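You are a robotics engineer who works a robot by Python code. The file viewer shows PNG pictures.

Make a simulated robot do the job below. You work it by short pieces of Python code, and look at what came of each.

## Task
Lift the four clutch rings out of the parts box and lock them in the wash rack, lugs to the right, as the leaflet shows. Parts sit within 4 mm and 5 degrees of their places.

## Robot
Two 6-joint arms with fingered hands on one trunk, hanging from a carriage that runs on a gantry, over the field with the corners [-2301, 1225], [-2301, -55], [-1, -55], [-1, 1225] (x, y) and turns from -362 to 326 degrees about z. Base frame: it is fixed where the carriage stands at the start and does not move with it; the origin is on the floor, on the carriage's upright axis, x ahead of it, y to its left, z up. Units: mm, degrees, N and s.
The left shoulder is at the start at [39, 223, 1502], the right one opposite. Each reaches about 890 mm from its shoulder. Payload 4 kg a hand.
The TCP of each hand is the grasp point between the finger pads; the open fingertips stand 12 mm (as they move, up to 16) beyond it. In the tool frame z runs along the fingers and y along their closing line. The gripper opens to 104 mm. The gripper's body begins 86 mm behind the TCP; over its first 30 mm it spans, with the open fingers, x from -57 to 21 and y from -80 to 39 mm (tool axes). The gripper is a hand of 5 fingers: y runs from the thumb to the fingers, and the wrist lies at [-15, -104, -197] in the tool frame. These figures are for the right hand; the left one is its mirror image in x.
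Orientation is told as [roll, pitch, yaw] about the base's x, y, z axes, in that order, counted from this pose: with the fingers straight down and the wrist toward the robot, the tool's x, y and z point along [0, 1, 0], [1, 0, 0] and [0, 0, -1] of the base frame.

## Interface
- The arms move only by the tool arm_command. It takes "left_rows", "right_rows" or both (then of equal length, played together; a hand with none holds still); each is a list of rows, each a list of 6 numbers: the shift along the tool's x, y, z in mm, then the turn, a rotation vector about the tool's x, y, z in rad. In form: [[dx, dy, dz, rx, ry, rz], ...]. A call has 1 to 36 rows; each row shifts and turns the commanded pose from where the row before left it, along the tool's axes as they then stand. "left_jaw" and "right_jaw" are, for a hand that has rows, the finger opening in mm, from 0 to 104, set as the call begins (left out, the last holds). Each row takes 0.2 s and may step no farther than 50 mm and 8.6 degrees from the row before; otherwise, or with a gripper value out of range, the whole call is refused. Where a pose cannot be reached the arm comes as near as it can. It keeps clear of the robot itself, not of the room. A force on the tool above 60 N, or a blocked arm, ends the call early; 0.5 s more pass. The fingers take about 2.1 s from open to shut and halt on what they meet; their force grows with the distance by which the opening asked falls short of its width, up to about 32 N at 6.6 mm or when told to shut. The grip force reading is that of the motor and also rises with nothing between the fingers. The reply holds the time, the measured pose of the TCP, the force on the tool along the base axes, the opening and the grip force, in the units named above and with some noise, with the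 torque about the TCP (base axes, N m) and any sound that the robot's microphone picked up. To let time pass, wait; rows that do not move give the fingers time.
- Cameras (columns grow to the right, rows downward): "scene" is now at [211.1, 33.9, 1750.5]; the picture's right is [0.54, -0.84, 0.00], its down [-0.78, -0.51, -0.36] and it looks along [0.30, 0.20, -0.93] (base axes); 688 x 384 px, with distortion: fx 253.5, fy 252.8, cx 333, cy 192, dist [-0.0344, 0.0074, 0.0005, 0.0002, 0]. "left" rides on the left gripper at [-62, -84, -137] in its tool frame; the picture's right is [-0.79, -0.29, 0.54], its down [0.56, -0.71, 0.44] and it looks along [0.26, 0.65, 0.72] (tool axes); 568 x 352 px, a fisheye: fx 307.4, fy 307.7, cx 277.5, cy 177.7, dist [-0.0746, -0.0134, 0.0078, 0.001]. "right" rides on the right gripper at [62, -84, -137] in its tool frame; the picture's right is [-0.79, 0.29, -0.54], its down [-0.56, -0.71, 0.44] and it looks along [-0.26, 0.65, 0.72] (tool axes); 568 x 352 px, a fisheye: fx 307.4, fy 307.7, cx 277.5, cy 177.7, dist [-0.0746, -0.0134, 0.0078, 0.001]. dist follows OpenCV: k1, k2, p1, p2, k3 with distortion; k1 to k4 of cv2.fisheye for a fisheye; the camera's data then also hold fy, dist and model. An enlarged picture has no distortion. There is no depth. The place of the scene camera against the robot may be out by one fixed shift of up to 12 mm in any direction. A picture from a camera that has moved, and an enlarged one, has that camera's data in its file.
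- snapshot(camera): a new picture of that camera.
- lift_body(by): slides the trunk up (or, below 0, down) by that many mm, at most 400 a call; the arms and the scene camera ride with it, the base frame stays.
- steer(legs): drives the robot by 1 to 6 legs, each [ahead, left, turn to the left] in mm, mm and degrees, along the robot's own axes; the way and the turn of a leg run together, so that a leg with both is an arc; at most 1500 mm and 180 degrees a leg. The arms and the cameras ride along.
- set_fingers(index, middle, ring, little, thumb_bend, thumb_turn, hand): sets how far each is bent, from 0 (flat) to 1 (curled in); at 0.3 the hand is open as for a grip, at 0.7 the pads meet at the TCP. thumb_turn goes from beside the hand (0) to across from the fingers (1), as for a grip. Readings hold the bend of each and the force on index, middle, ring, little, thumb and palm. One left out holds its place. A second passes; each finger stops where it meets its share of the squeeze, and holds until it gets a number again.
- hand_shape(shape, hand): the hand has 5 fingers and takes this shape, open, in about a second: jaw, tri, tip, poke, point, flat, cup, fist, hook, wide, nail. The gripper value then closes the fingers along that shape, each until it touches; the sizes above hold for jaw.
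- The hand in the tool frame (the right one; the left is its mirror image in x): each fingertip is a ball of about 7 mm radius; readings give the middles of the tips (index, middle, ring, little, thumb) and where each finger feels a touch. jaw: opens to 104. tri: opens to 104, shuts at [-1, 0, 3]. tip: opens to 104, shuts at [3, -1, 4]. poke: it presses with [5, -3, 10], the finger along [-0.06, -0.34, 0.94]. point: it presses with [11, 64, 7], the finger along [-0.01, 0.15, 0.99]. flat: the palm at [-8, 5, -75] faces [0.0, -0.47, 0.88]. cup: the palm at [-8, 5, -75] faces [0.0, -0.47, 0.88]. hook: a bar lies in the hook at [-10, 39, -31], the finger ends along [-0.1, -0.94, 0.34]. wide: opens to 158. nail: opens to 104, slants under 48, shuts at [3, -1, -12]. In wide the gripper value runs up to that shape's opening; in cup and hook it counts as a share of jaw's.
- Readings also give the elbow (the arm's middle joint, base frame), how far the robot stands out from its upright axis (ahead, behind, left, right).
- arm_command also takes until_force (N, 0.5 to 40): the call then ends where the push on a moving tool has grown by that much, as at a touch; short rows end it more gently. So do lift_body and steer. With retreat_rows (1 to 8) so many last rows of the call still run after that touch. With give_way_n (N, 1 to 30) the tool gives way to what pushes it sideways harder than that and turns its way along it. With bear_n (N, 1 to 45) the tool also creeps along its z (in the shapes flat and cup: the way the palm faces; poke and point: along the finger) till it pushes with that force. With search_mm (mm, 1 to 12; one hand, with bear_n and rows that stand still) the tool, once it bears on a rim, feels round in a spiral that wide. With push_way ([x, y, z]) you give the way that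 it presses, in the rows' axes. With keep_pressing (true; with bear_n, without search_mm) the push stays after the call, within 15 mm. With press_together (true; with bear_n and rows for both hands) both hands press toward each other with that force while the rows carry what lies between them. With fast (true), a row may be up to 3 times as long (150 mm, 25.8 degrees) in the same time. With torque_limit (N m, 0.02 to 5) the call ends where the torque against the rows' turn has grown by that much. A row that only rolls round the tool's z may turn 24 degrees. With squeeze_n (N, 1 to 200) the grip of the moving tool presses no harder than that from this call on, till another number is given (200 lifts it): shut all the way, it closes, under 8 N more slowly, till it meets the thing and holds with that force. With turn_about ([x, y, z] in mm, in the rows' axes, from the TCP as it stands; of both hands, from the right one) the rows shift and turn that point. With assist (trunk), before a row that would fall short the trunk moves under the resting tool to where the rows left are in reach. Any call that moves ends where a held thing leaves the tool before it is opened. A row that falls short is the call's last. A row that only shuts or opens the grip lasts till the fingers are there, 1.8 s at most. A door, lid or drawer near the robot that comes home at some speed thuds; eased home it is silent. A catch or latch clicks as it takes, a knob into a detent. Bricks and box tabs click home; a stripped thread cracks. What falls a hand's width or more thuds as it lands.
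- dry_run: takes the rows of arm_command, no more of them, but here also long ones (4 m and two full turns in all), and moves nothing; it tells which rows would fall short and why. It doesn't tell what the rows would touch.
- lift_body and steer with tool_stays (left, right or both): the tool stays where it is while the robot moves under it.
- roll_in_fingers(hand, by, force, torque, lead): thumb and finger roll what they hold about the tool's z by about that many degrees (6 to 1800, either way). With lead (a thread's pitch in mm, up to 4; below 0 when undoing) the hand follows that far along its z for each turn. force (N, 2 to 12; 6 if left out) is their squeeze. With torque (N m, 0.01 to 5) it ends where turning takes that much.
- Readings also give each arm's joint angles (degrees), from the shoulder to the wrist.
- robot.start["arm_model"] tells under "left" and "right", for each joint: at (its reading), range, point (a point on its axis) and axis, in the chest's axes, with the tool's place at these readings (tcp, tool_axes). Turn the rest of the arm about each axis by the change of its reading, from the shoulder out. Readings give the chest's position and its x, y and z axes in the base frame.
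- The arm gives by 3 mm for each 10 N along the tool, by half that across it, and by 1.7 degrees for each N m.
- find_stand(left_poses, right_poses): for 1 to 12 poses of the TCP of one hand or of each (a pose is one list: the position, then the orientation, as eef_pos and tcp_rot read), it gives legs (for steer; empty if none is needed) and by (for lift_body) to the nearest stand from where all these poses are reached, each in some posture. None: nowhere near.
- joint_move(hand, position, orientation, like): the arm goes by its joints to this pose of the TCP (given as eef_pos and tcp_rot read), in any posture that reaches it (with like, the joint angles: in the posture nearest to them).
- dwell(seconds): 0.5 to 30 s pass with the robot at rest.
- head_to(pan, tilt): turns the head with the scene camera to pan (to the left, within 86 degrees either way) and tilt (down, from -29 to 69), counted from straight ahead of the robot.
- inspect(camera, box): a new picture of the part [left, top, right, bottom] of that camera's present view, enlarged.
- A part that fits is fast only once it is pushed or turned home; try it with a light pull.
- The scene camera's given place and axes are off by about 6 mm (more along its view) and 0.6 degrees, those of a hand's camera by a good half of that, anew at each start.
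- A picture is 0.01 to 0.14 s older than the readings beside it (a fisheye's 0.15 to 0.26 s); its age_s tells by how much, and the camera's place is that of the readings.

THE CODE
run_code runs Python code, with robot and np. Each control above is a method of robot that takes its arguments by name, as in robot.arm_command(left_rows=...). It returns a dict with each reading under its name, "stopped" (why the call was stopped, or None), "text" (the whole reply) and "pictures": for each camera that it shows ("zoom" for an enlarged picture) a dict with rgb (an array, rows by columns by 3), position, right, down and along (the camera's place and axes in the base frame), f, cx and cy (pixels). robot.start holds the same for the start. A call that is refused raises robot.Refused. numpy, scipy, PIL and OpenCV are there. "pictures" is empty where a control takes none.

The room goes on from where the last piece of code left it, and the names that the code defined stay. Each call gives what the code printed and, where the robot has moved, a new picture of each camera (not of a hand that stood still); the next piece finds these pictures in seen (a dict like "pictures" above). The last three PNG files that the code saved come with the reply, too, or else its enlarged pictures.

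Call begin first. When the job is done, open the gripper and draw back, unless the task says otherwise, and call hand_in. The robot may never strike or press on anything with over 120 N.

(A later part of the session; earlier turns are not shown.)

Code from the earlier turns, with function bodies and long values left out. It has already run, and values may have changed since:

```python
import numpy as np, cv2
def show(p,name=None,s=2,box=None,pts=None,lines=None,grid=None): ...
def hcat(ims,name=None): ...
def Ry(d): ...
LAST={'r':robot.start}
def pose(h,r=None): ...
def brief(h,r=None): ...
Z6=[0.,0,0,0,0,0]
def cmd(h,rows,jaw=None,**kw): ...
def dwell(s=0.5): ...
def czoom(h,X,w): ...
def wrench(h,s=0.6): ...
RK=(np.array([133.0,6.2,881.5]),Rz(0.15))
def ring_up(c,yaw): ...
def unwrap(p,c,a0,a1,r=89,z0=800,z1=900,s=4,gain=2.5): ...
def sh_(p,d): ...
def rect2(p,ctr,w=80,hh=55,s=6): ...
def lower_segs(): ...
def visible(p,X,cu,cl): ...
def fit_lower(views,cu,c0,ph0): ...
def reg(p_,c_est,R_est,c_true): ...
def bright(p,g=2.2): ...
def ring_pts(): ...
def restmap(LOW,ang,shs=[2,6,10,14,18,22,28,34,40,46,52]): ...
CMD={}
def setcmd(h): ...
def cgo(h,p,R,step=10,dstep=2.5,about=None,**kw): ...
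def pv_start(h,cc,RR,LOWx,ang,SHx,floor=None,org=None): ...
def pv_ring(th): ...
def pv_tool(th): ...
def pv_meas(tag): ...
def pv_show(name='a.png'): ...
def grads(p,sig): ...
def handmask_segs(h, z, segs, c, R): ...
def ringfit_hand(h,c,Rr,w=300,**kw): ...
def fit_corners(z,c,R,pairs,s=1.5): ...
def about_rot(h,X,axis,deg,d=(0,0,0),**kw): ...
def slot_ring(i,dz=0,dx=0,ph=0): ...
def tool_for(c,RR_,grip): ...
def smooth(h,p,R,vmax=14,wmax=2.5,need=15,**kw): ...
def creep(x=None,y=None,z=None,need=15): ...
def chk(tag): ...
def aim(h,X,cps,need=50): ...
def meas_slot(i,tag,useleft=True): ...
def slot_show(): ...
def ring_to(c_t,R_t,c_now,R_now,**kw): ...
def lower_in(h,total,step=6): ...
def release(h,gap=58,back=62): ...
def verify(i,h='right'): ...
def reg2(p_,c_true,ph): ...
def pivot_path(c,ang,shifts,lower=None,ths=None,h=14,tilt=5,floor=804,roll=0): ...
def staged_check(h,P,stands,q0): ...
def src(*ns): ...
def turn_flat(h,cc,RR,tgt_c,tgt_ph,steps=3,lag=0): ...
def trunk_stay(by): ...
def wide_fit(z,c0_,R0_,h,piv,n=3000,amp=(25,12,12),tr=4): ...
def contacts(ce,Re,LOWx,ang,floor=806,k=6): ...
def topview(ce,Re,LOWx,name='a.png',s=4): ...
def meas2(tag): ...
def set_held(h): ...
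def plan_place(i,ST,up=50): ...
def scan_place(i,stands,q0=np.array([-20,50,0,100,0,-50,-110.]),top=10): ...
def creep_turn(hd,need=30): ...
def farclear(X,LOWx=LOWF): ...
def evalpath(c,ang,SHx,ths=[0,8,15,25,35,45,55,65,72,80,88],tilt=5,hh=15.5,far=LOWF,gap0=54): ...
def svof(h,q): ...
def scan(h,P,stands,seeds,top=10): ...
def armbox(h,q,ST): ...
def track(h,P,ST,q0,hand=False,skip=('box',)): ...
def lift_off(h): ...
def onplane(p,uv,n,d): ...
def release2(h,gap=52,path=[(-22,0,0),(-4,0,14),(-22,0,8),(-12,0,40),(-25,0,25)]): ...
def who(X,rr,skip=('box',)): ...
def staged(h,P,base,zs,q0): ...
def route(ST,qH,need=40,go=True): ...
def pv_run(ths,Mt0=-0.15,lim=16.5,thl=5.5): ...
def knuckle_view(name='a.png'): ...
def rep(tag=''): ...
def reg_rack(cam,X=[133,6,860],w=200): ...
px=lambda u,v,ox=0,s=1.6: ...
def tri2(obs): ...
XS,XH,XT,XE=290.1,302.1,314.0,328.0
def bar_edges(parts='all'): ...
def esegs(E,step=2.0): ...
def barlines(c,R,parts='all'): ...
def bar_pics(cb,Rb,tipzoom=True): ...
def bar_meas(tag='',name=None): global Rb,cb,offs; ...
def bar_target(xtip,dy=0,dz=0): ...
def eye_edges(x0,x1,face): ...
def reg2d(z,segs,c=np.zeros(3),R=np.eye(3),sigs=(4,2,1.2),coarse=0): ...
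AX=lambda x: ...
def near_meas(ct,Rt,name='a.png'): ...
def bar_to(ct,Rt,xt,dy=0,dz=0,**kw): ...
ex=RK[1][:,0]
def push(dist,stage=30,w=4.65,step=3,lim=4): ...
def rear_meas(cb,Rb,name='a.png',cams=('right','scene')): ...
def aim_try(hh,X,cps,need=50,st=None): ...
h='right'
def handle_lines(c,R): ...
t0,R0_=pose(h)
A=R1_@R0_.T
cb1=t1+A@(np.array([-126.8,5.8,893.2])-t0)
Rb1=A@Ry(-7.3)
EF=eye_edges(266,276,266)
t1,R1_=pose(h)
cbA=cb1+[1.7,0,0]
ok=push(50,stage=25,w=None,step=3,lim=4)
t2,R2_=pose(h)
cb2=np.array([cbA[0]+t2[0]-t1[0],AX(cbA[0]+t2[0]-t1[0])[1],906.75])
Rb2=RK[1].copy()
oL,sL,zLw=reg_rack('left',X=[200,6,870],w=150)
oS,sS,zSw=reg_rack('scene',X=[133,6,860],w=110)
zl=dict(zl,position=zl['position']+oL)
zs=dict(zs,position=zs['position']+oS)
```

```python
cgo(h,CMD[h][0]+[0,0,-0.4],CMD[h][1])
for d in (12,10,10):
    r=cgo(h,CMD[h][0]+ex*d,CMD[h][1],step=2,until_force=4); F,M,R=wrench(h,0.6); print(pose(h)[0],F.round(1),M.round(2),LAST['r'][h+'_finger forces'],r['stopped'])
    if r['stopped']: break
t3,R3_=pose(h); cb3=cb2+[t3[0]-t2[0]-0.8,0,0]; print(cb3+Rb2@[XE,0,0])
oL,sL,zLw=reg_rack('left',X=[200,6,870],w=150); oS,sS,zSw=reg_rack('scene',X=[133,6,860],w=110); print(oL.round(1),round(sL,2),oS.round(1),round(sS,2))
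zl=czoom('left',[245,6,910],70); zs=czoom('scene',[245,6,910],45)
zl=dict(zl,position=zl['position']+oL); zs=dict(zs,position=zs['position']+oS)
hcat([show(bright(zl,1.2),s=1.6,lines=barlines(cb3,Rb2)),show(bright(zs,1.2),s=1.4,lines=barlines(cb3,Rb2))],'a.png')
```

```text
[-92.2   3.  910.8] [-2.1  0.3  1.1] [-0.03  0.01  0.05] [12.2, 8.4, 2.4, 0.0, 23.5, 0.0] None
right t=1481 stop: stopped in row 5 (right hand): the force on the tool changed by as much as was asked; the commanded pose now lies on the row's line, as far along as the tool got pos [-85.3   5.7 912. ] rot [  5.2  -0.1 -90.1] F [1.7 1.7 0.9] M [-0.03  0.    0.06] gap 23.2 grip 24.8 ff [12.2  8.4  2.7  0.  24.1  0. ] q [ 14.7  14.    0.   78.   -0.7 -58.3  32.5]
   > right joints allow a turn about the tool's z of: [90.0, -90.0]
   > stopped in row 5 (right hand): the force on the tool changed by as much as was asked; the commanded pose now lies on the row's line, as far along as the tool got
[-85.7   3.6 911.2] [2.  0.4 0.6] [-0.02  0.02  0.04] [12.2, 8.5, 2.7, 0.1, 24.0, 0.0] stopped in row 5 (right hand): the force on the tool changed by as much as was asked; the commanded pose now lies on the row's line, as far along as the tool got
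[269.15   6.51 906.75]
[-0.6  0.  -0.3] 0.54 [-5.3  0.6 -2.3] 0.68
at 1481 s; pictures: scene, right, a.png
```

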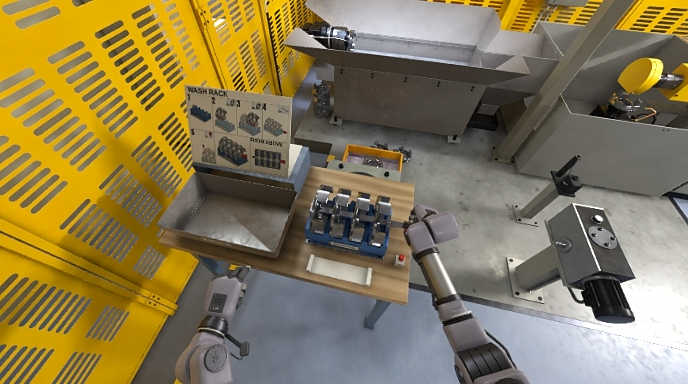

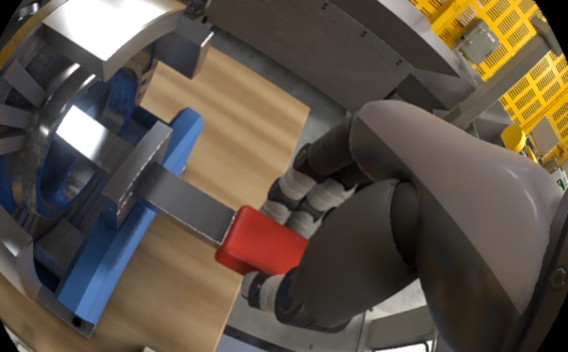

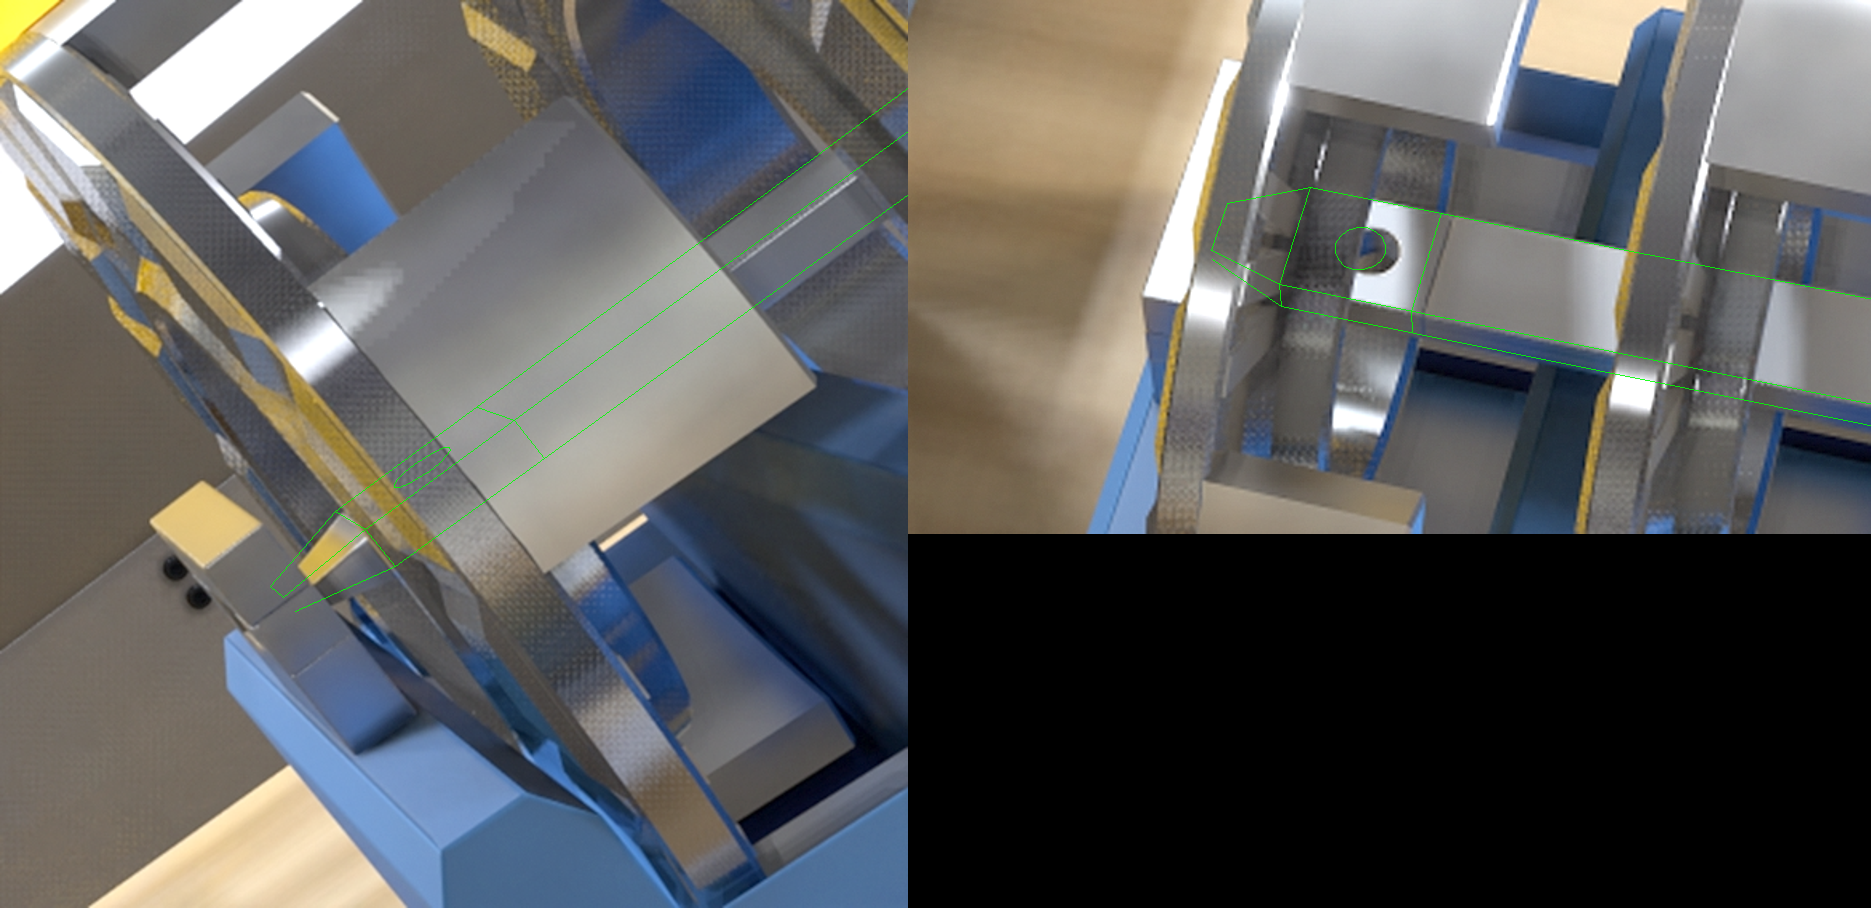

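```python
zl=czoom('left',[266,6,908],26); zl,o,s_=reg2d(dict(zl,position=zl['position']+oL),esegs(EF[[0,4,5,6,7,10,11]]) if False else esegs(EF),coarse=1); print(o,s_)
cb3b=cb3+[-2.6,0,0]
hcat([show(bright(zl,1.3),s=1.6),show(bright(zl,1.3),s=1.6,lines=barlines(cb3b,Rb2,'tip')+list(EF))],'a.png')
```

```text
[-0.06  0.16 -0.68] 0.7558228919127536
at 1481 s; pictures: a.png
```

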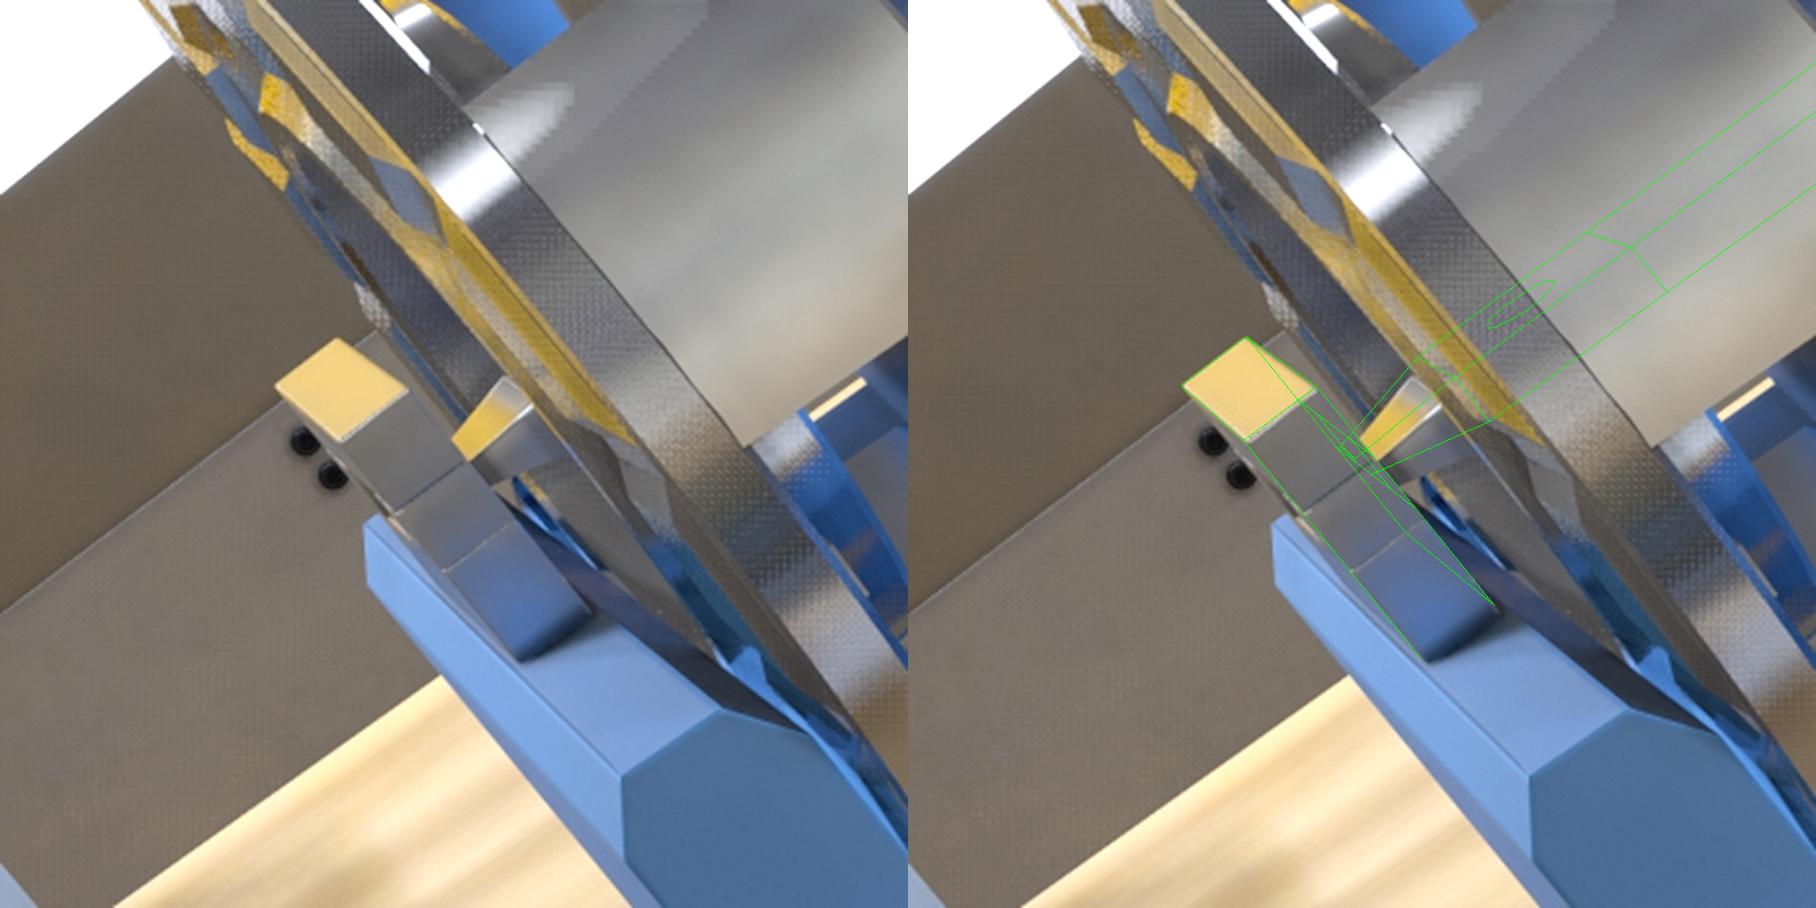

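```python
cgo(h,CMD[h][0]+[-1.5,0,0],CMD[h][1])
about_rot(h,AX(-5),[0,1,0],-0.7); F,M,R=wrench(h,0.7); print(pose(h)[0],F.round(1),M.round(2))
def tipview(X=[266,6,908],w=26,dx=-2.6,dz=0):
    t,_=pose(h); c=cb2+[t[0]-t2[0]-0.8+dx,0,dz]
    zl=czoom('left',X,w); zl,o,s_=reg2d(dict(zl,position=zl['position']+oL),esegs(EF),coarse=1); print(o.round(1),round(s_,2),'tip model',(c+Rb2@[XE,0,0]).round(1))
    hcat([show(bright(zl,1.3),s=1.6),show(bright(zl,1.3),s=1.6,lines=barlines(c,Rb2,'tip')+list(EF))],'a.png')
tipview(dx=-1,dz=0.95)
```

```text
[-87.9   4.3 911.5] [0.2 0.5 1.7] [-0.05  0.01  0.05]
[-0.5 -0.   0.2] 0.76 tip model [266.    6.5 907.7]
at 1483 s; pictures: scene, a.png
```

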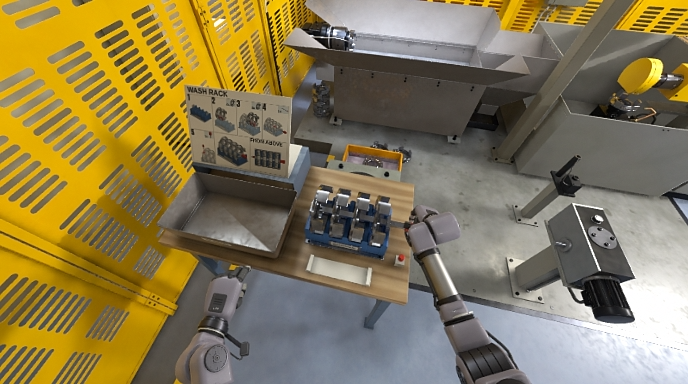

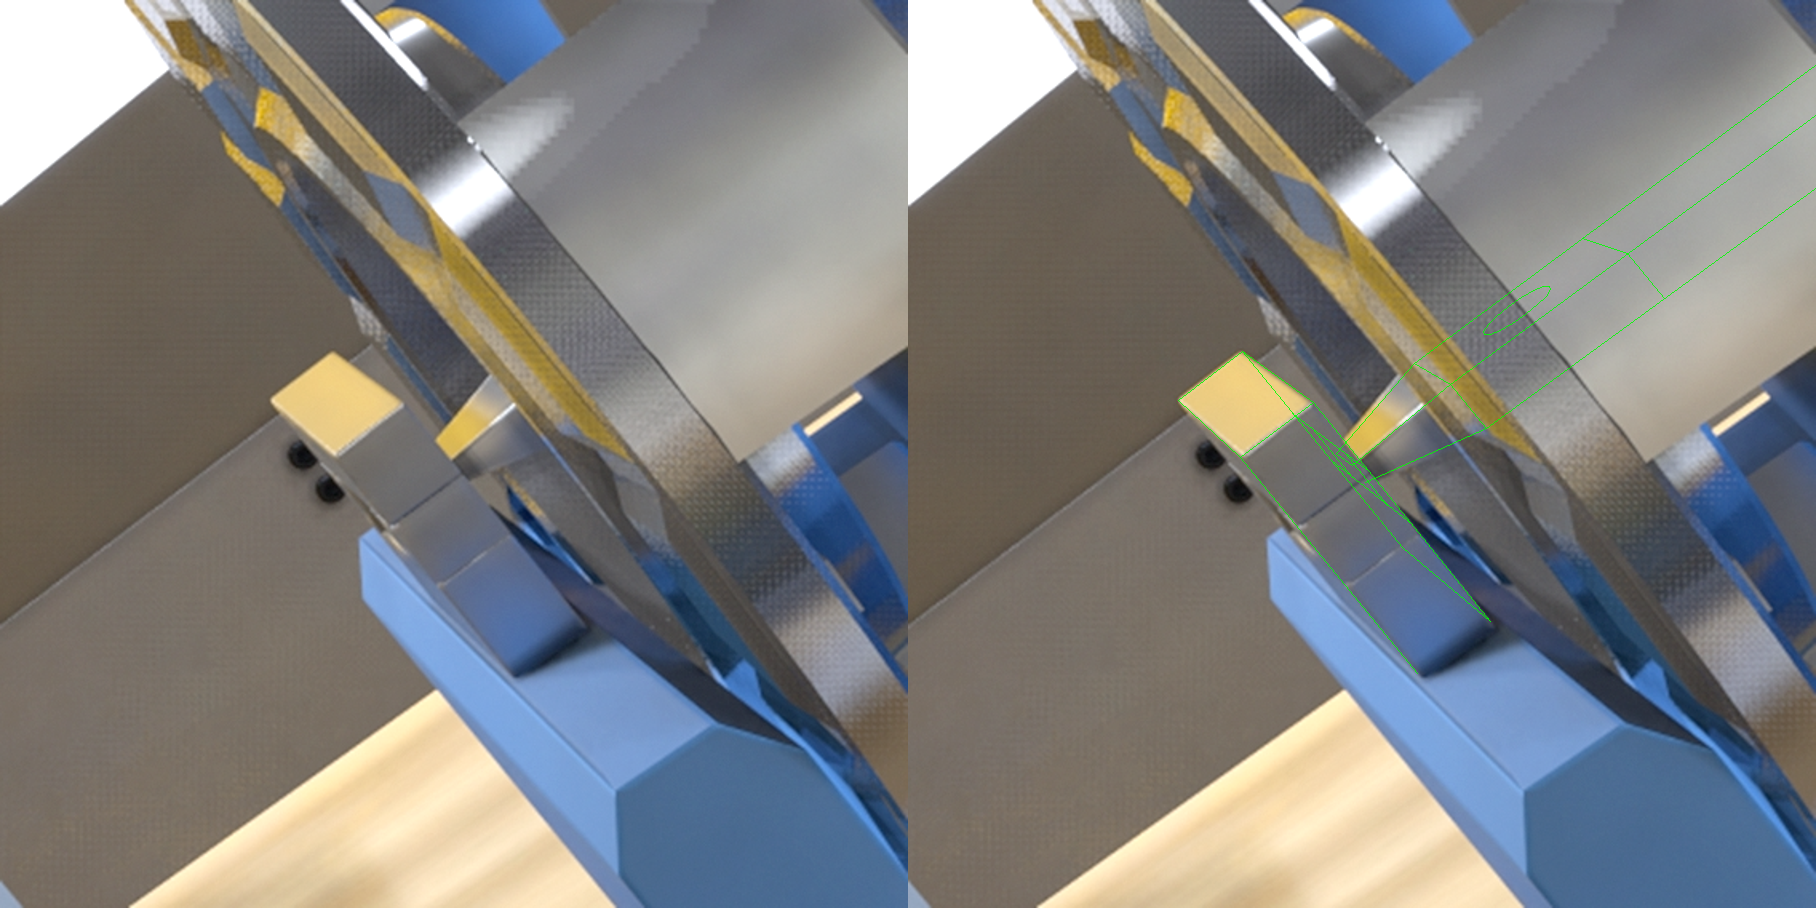

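```python
for d in (8,8,10):
    r=cgo(h,CMD[h][0]+ex*d,CMD[h][1],step=2,until_force=7); F,M,R=wrench(h,0.6); print(pose(h)[0],F.round(1),M.round(2),LAST['r'][h+'_finger forces'],r['stopped'])
    if r['stopped']: break
tipview(X=[275,6,908],w=30,dx=-1,dz=0)
```

```text
[-81.    4.3 910.7] [-2.8  0.9  2.5] [-0.04 -0.01  0.02] [11.6, 8.3, 3.1, 0.0, 23.9, 0.1] None
[-74.2   3.6 911.5] [-2.3  0.6  2.5] [-0.03  0.03  0.04] [11.8, 8.6, 3.2, 0.0, 23.6, 0.0] None
[-63.4   3.9 910.7] [-1.6  0.1  2.8] [-0.05  0.    0.07] [11.9, 8.6, 3.2, 0.1, 23.8, 0.1] None
[-0.4  0.2 -0.9] 0.75 tip model [290.5   6.5 906.8]
at 1489 s; pictures: scene, right, a.png
```

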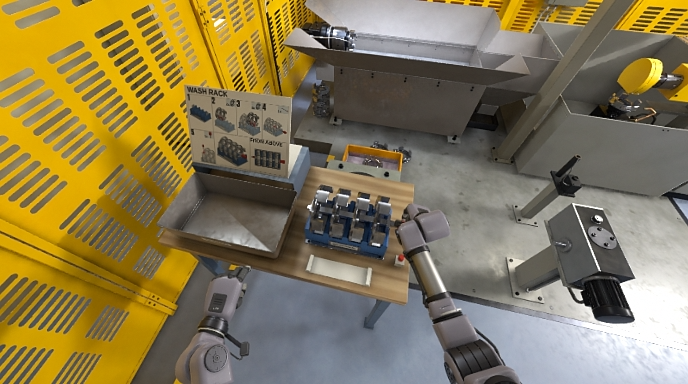

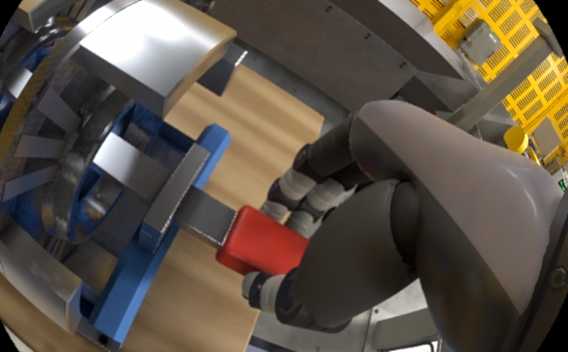

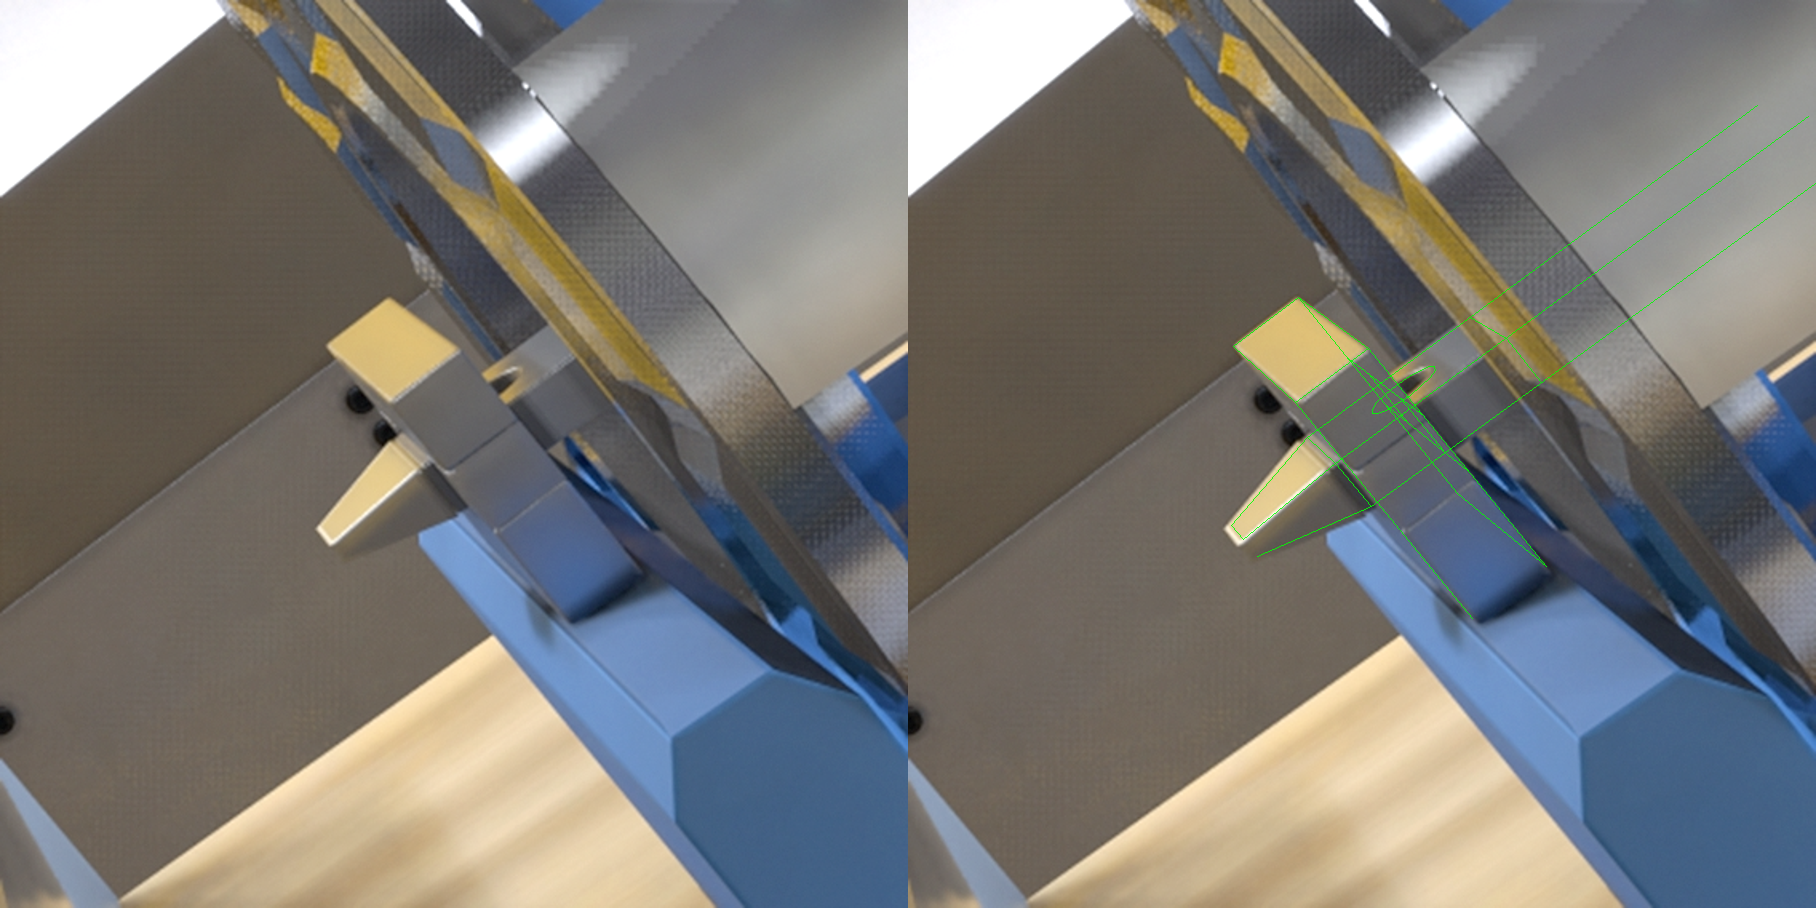

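```python
cgo(h,CMD[h][0]+[0,0,0.8],CMD[h][1])
r=cgo(h,CMD[h][0]+ex*18,CMD[h][1],step=3,until_force=7); F,M,R=wrench(h,0.6); print(pose(h)[0],F.round(1),M.round(2),LAST['r'][h+'_finger forces'],r['stopped'])
if not r['stopped']:
    r=cgo(h,CMD[h][0]+ex*13,CMD[h][1],step=1,until_force=6); F,M,R=wrench(h,0.6); print(pose(h)[0],F.round(1),M.round(2),LAST['r'][h+'_finger forces'],r['stopped'])
tipview(X=[290,6,908],w=34,dx=-0.3,dz=0)
zr=czoom('right',[-12,6,910],110); zs=czoom('scene',[-20,6,915],45)
hcat([show(bright(zr,1.2),s=1.5),show(bright(zs,1.2),s=1.4)],'b.png')
```

```text
[-44.7   5.4 911.8] [-1.   0.5  0.4] [-0.08  0.    0.08] [11.5, 7.0, 3.4, 0.0, 22.4, 0.0] None
[-33.6   5.1 911.6] [-5.   0.6  1. ] [-0.07  0.01  0.  ] [11.4, 7.4, 3.4, 0.0, 22.9, 0.0] None
[-0.5  0.1 -0.4] 0.77 tip model [321.    6.5 906.8]
at 1495 s; pictures: scene, right, a.png, b.png
```

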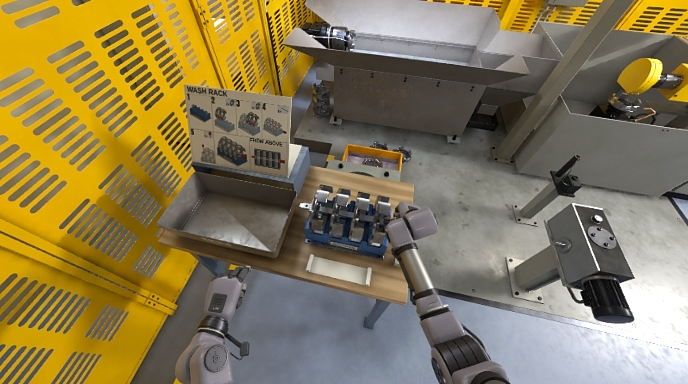

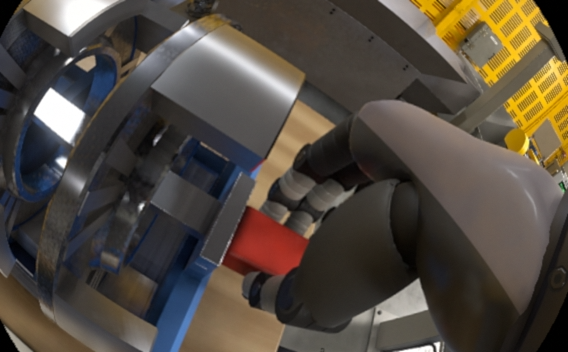

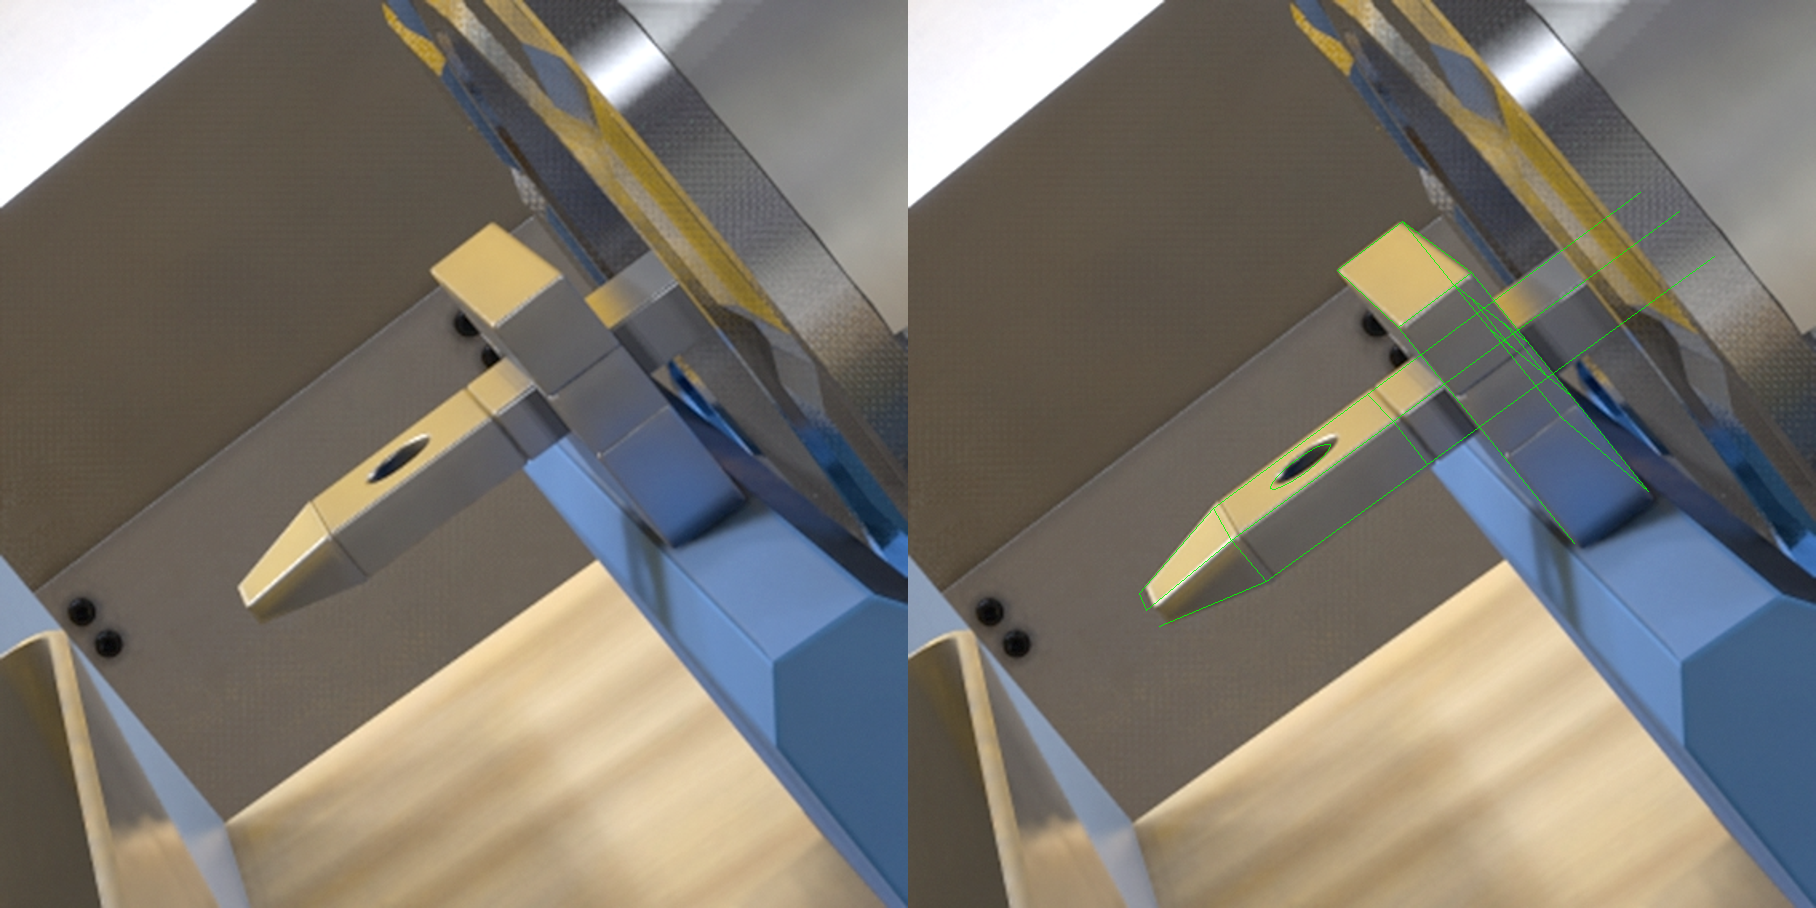

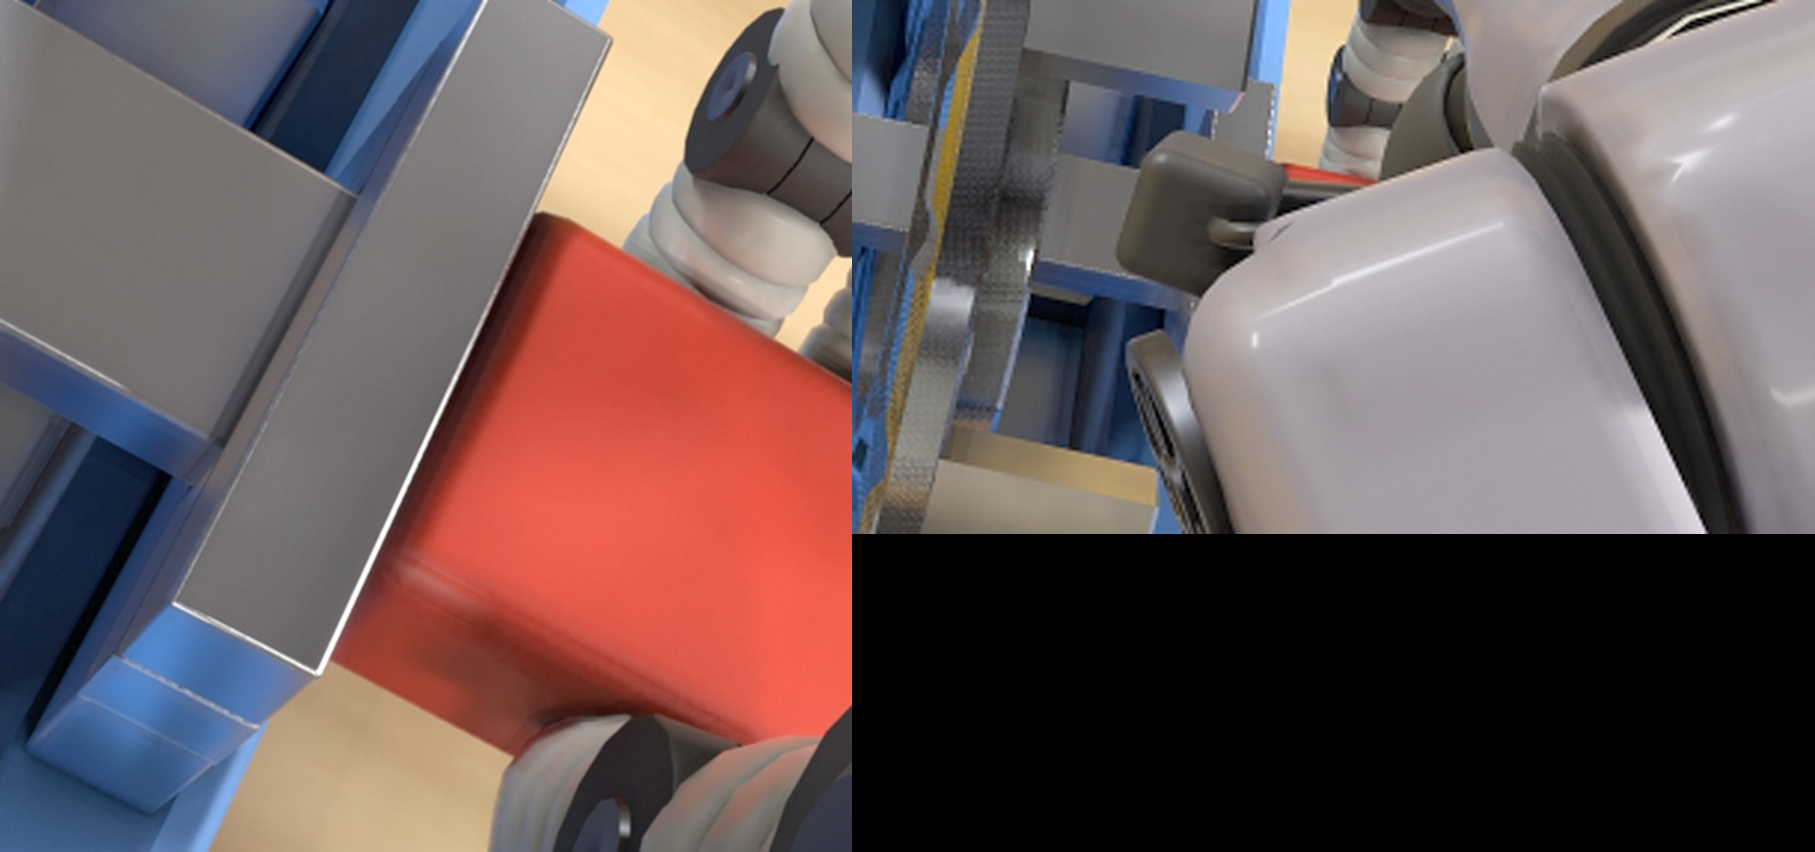

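```python
r=cgo(h,CMD[h][0]+ex*1.2,CMD[h][1],step=0.6); F,M,R=wrench(h,0.6); print(pose(h)[0],F.round(1),M.round(2),LAST['r'][h+'_finger forces'],r['stopped'])
tipview(X=[290,6,908],w=34,dx=-1.3,dz=0)
r=cgo(h,CMD[h][0]-ex*2.0+[0,0,0.2],CMD[h][1],step=1); F,M,R=wrench(h,0.6); print(pose(h)[0],F.round(1),M.round(2),LAST['r'][h+'_finger forces'],r['stopped'])
```

```text
[-33.4   5.  911.5] [-7.1  0.3  0.6] [-0.03  0.04  0.03] [12.1, 7.7, 3.1, 0.1, 23.3, 0.0] None
[-0.5  0.1 -0.4] 0.77 tip model [320.2   6.5 906.8]
[-33.7   5.2 911.6] [-4.1 -0.2 -0.1] [-0.04 -0.02  0.07] [11.3, 8.1, 2.9, 0.0, 22.1, 0.1] None
at 1498 s; pictures: scene, a.png
```

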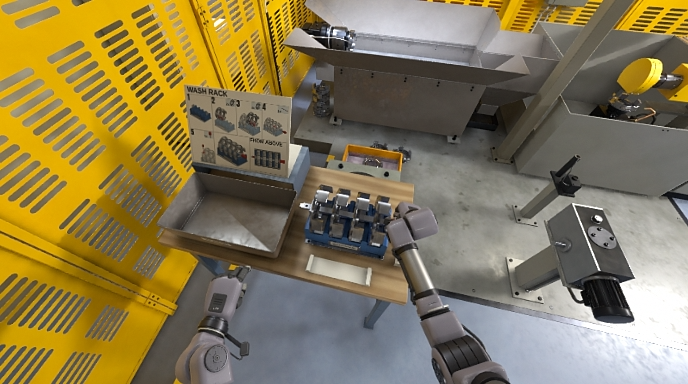

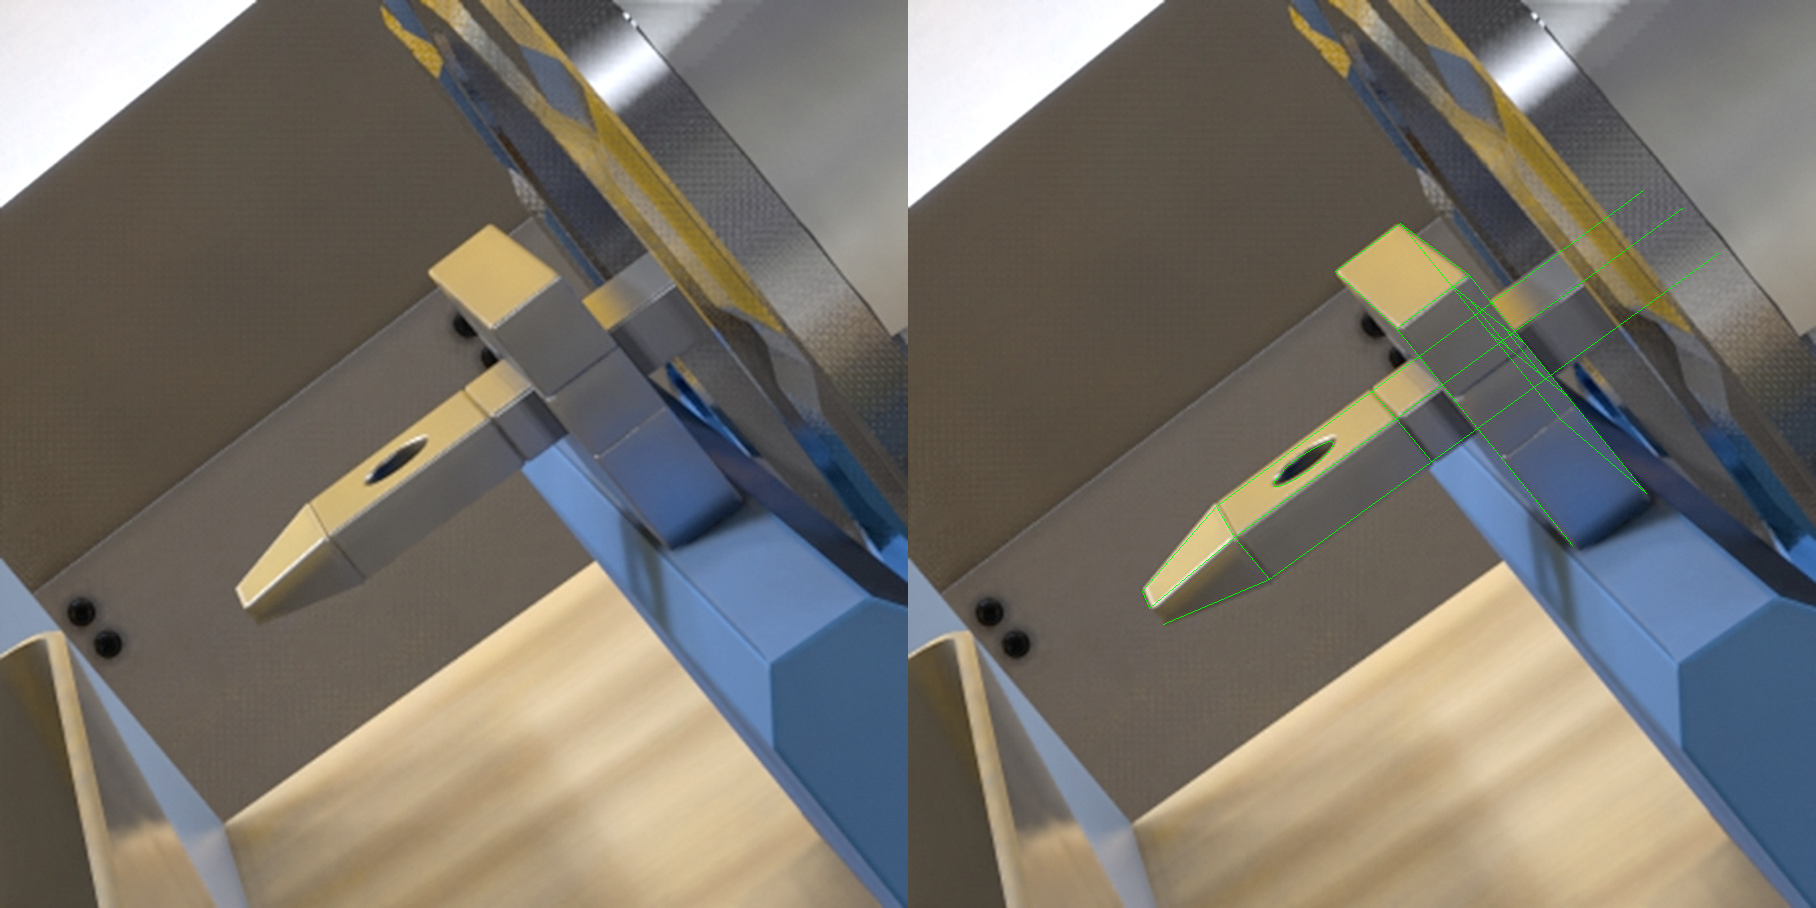

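```python
r=cgo(h,CMD[h][0]-ex*1.3,CMD[h][1],step=1); F,M,R=wrench(h,0.6); print(pose(h)[0],F.round(1))
r=cmd(h,[Z6]*7,jaw=48); F,M,R=wrench(h,0.5); brief(h)
r=cgo(h,CMD[h][0]+[-12,0,22],CMD[h][1],step=4,until_force=4); brief(h)
if not r['stopped']: smooth(h,[-150,10,1010],CMD[h][1],vmax=14)
dwell(0.7); brief(h)
zr=czoom('right',[-20,6,910],150); zs=czoom('scene',[-20,6,915],45)
hcat([show(bright(zr,1.2),s=1.5),show(bright(zs,1.2),s=1.4)],'b.png')
zl=czoom('left',[290,6,908],34); zl,o,s_=reg2d(dict(zl,position=zl['position']+oL),esegs(EF),coarse=1)
cbF=np.array([320.2-XE,5.83,906.75]); HOLE=cbF+Rb2@[XH,0,3.55]; print(HOLE)
hcat([show(bright(zl,1.3),s=1.6,lines=barlines(cbF,Rb2,'tip')+list(EF))],'a.png')
```

```text
[-33.8   5.2 911.7] [-2.4 -0.6 -0.3]
right t=1503 stop: None pos [-32.8   5.3 911.5] rot [  5.5   0.1 -90. ] F [-0.7 -0.4  0.7] M [-0.01 -0.02  0.01] gap 48.5 grip 0.1 ff [0.  0.1 0.  0.1 0.  0. ] q [ 18.8   7.6   0.   73.7  -7.2 -57.9  33.5]
right t=1505 stop: None pos [-45.4   3.5 934.5] rot [  5.5   0.1 -90. ] F [ 0.4  0.3 -0.5] M [0.01 0.   0.01] gap 48.5 grip 0.0 ff [0.1 0.  0.1 0.  0.1 0.1] q [ 17.9   9.5   0.   78.8  -4.9 -62.1  32.6]
   > right joints allow a turn about the tool's z of: [90.0, -100.0]
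path {'q': array([  9.2,  29.2,   0. ,  97.6,  13.8, -71.9,  36.1]), 'mm': 36, 'cl': 39, 'sv': 93}
right t=1509 stop: None pos [-151.3    7.7 1009.6] rot [  5.5   0.1 -90. ] F [ 0.1 -0.5  0.2] M [-0.01 -0.01  0.03] gap 48.5 grip 0.0 ff [0. 0. 0. 0. 0. 0.] q [  9.6  28.9   0.   97.3  13.4 -72.4  35.7]
[294.3    6.62 910.3 ]
at 1509 s; pictures: scene, right, b.png, a.png
```

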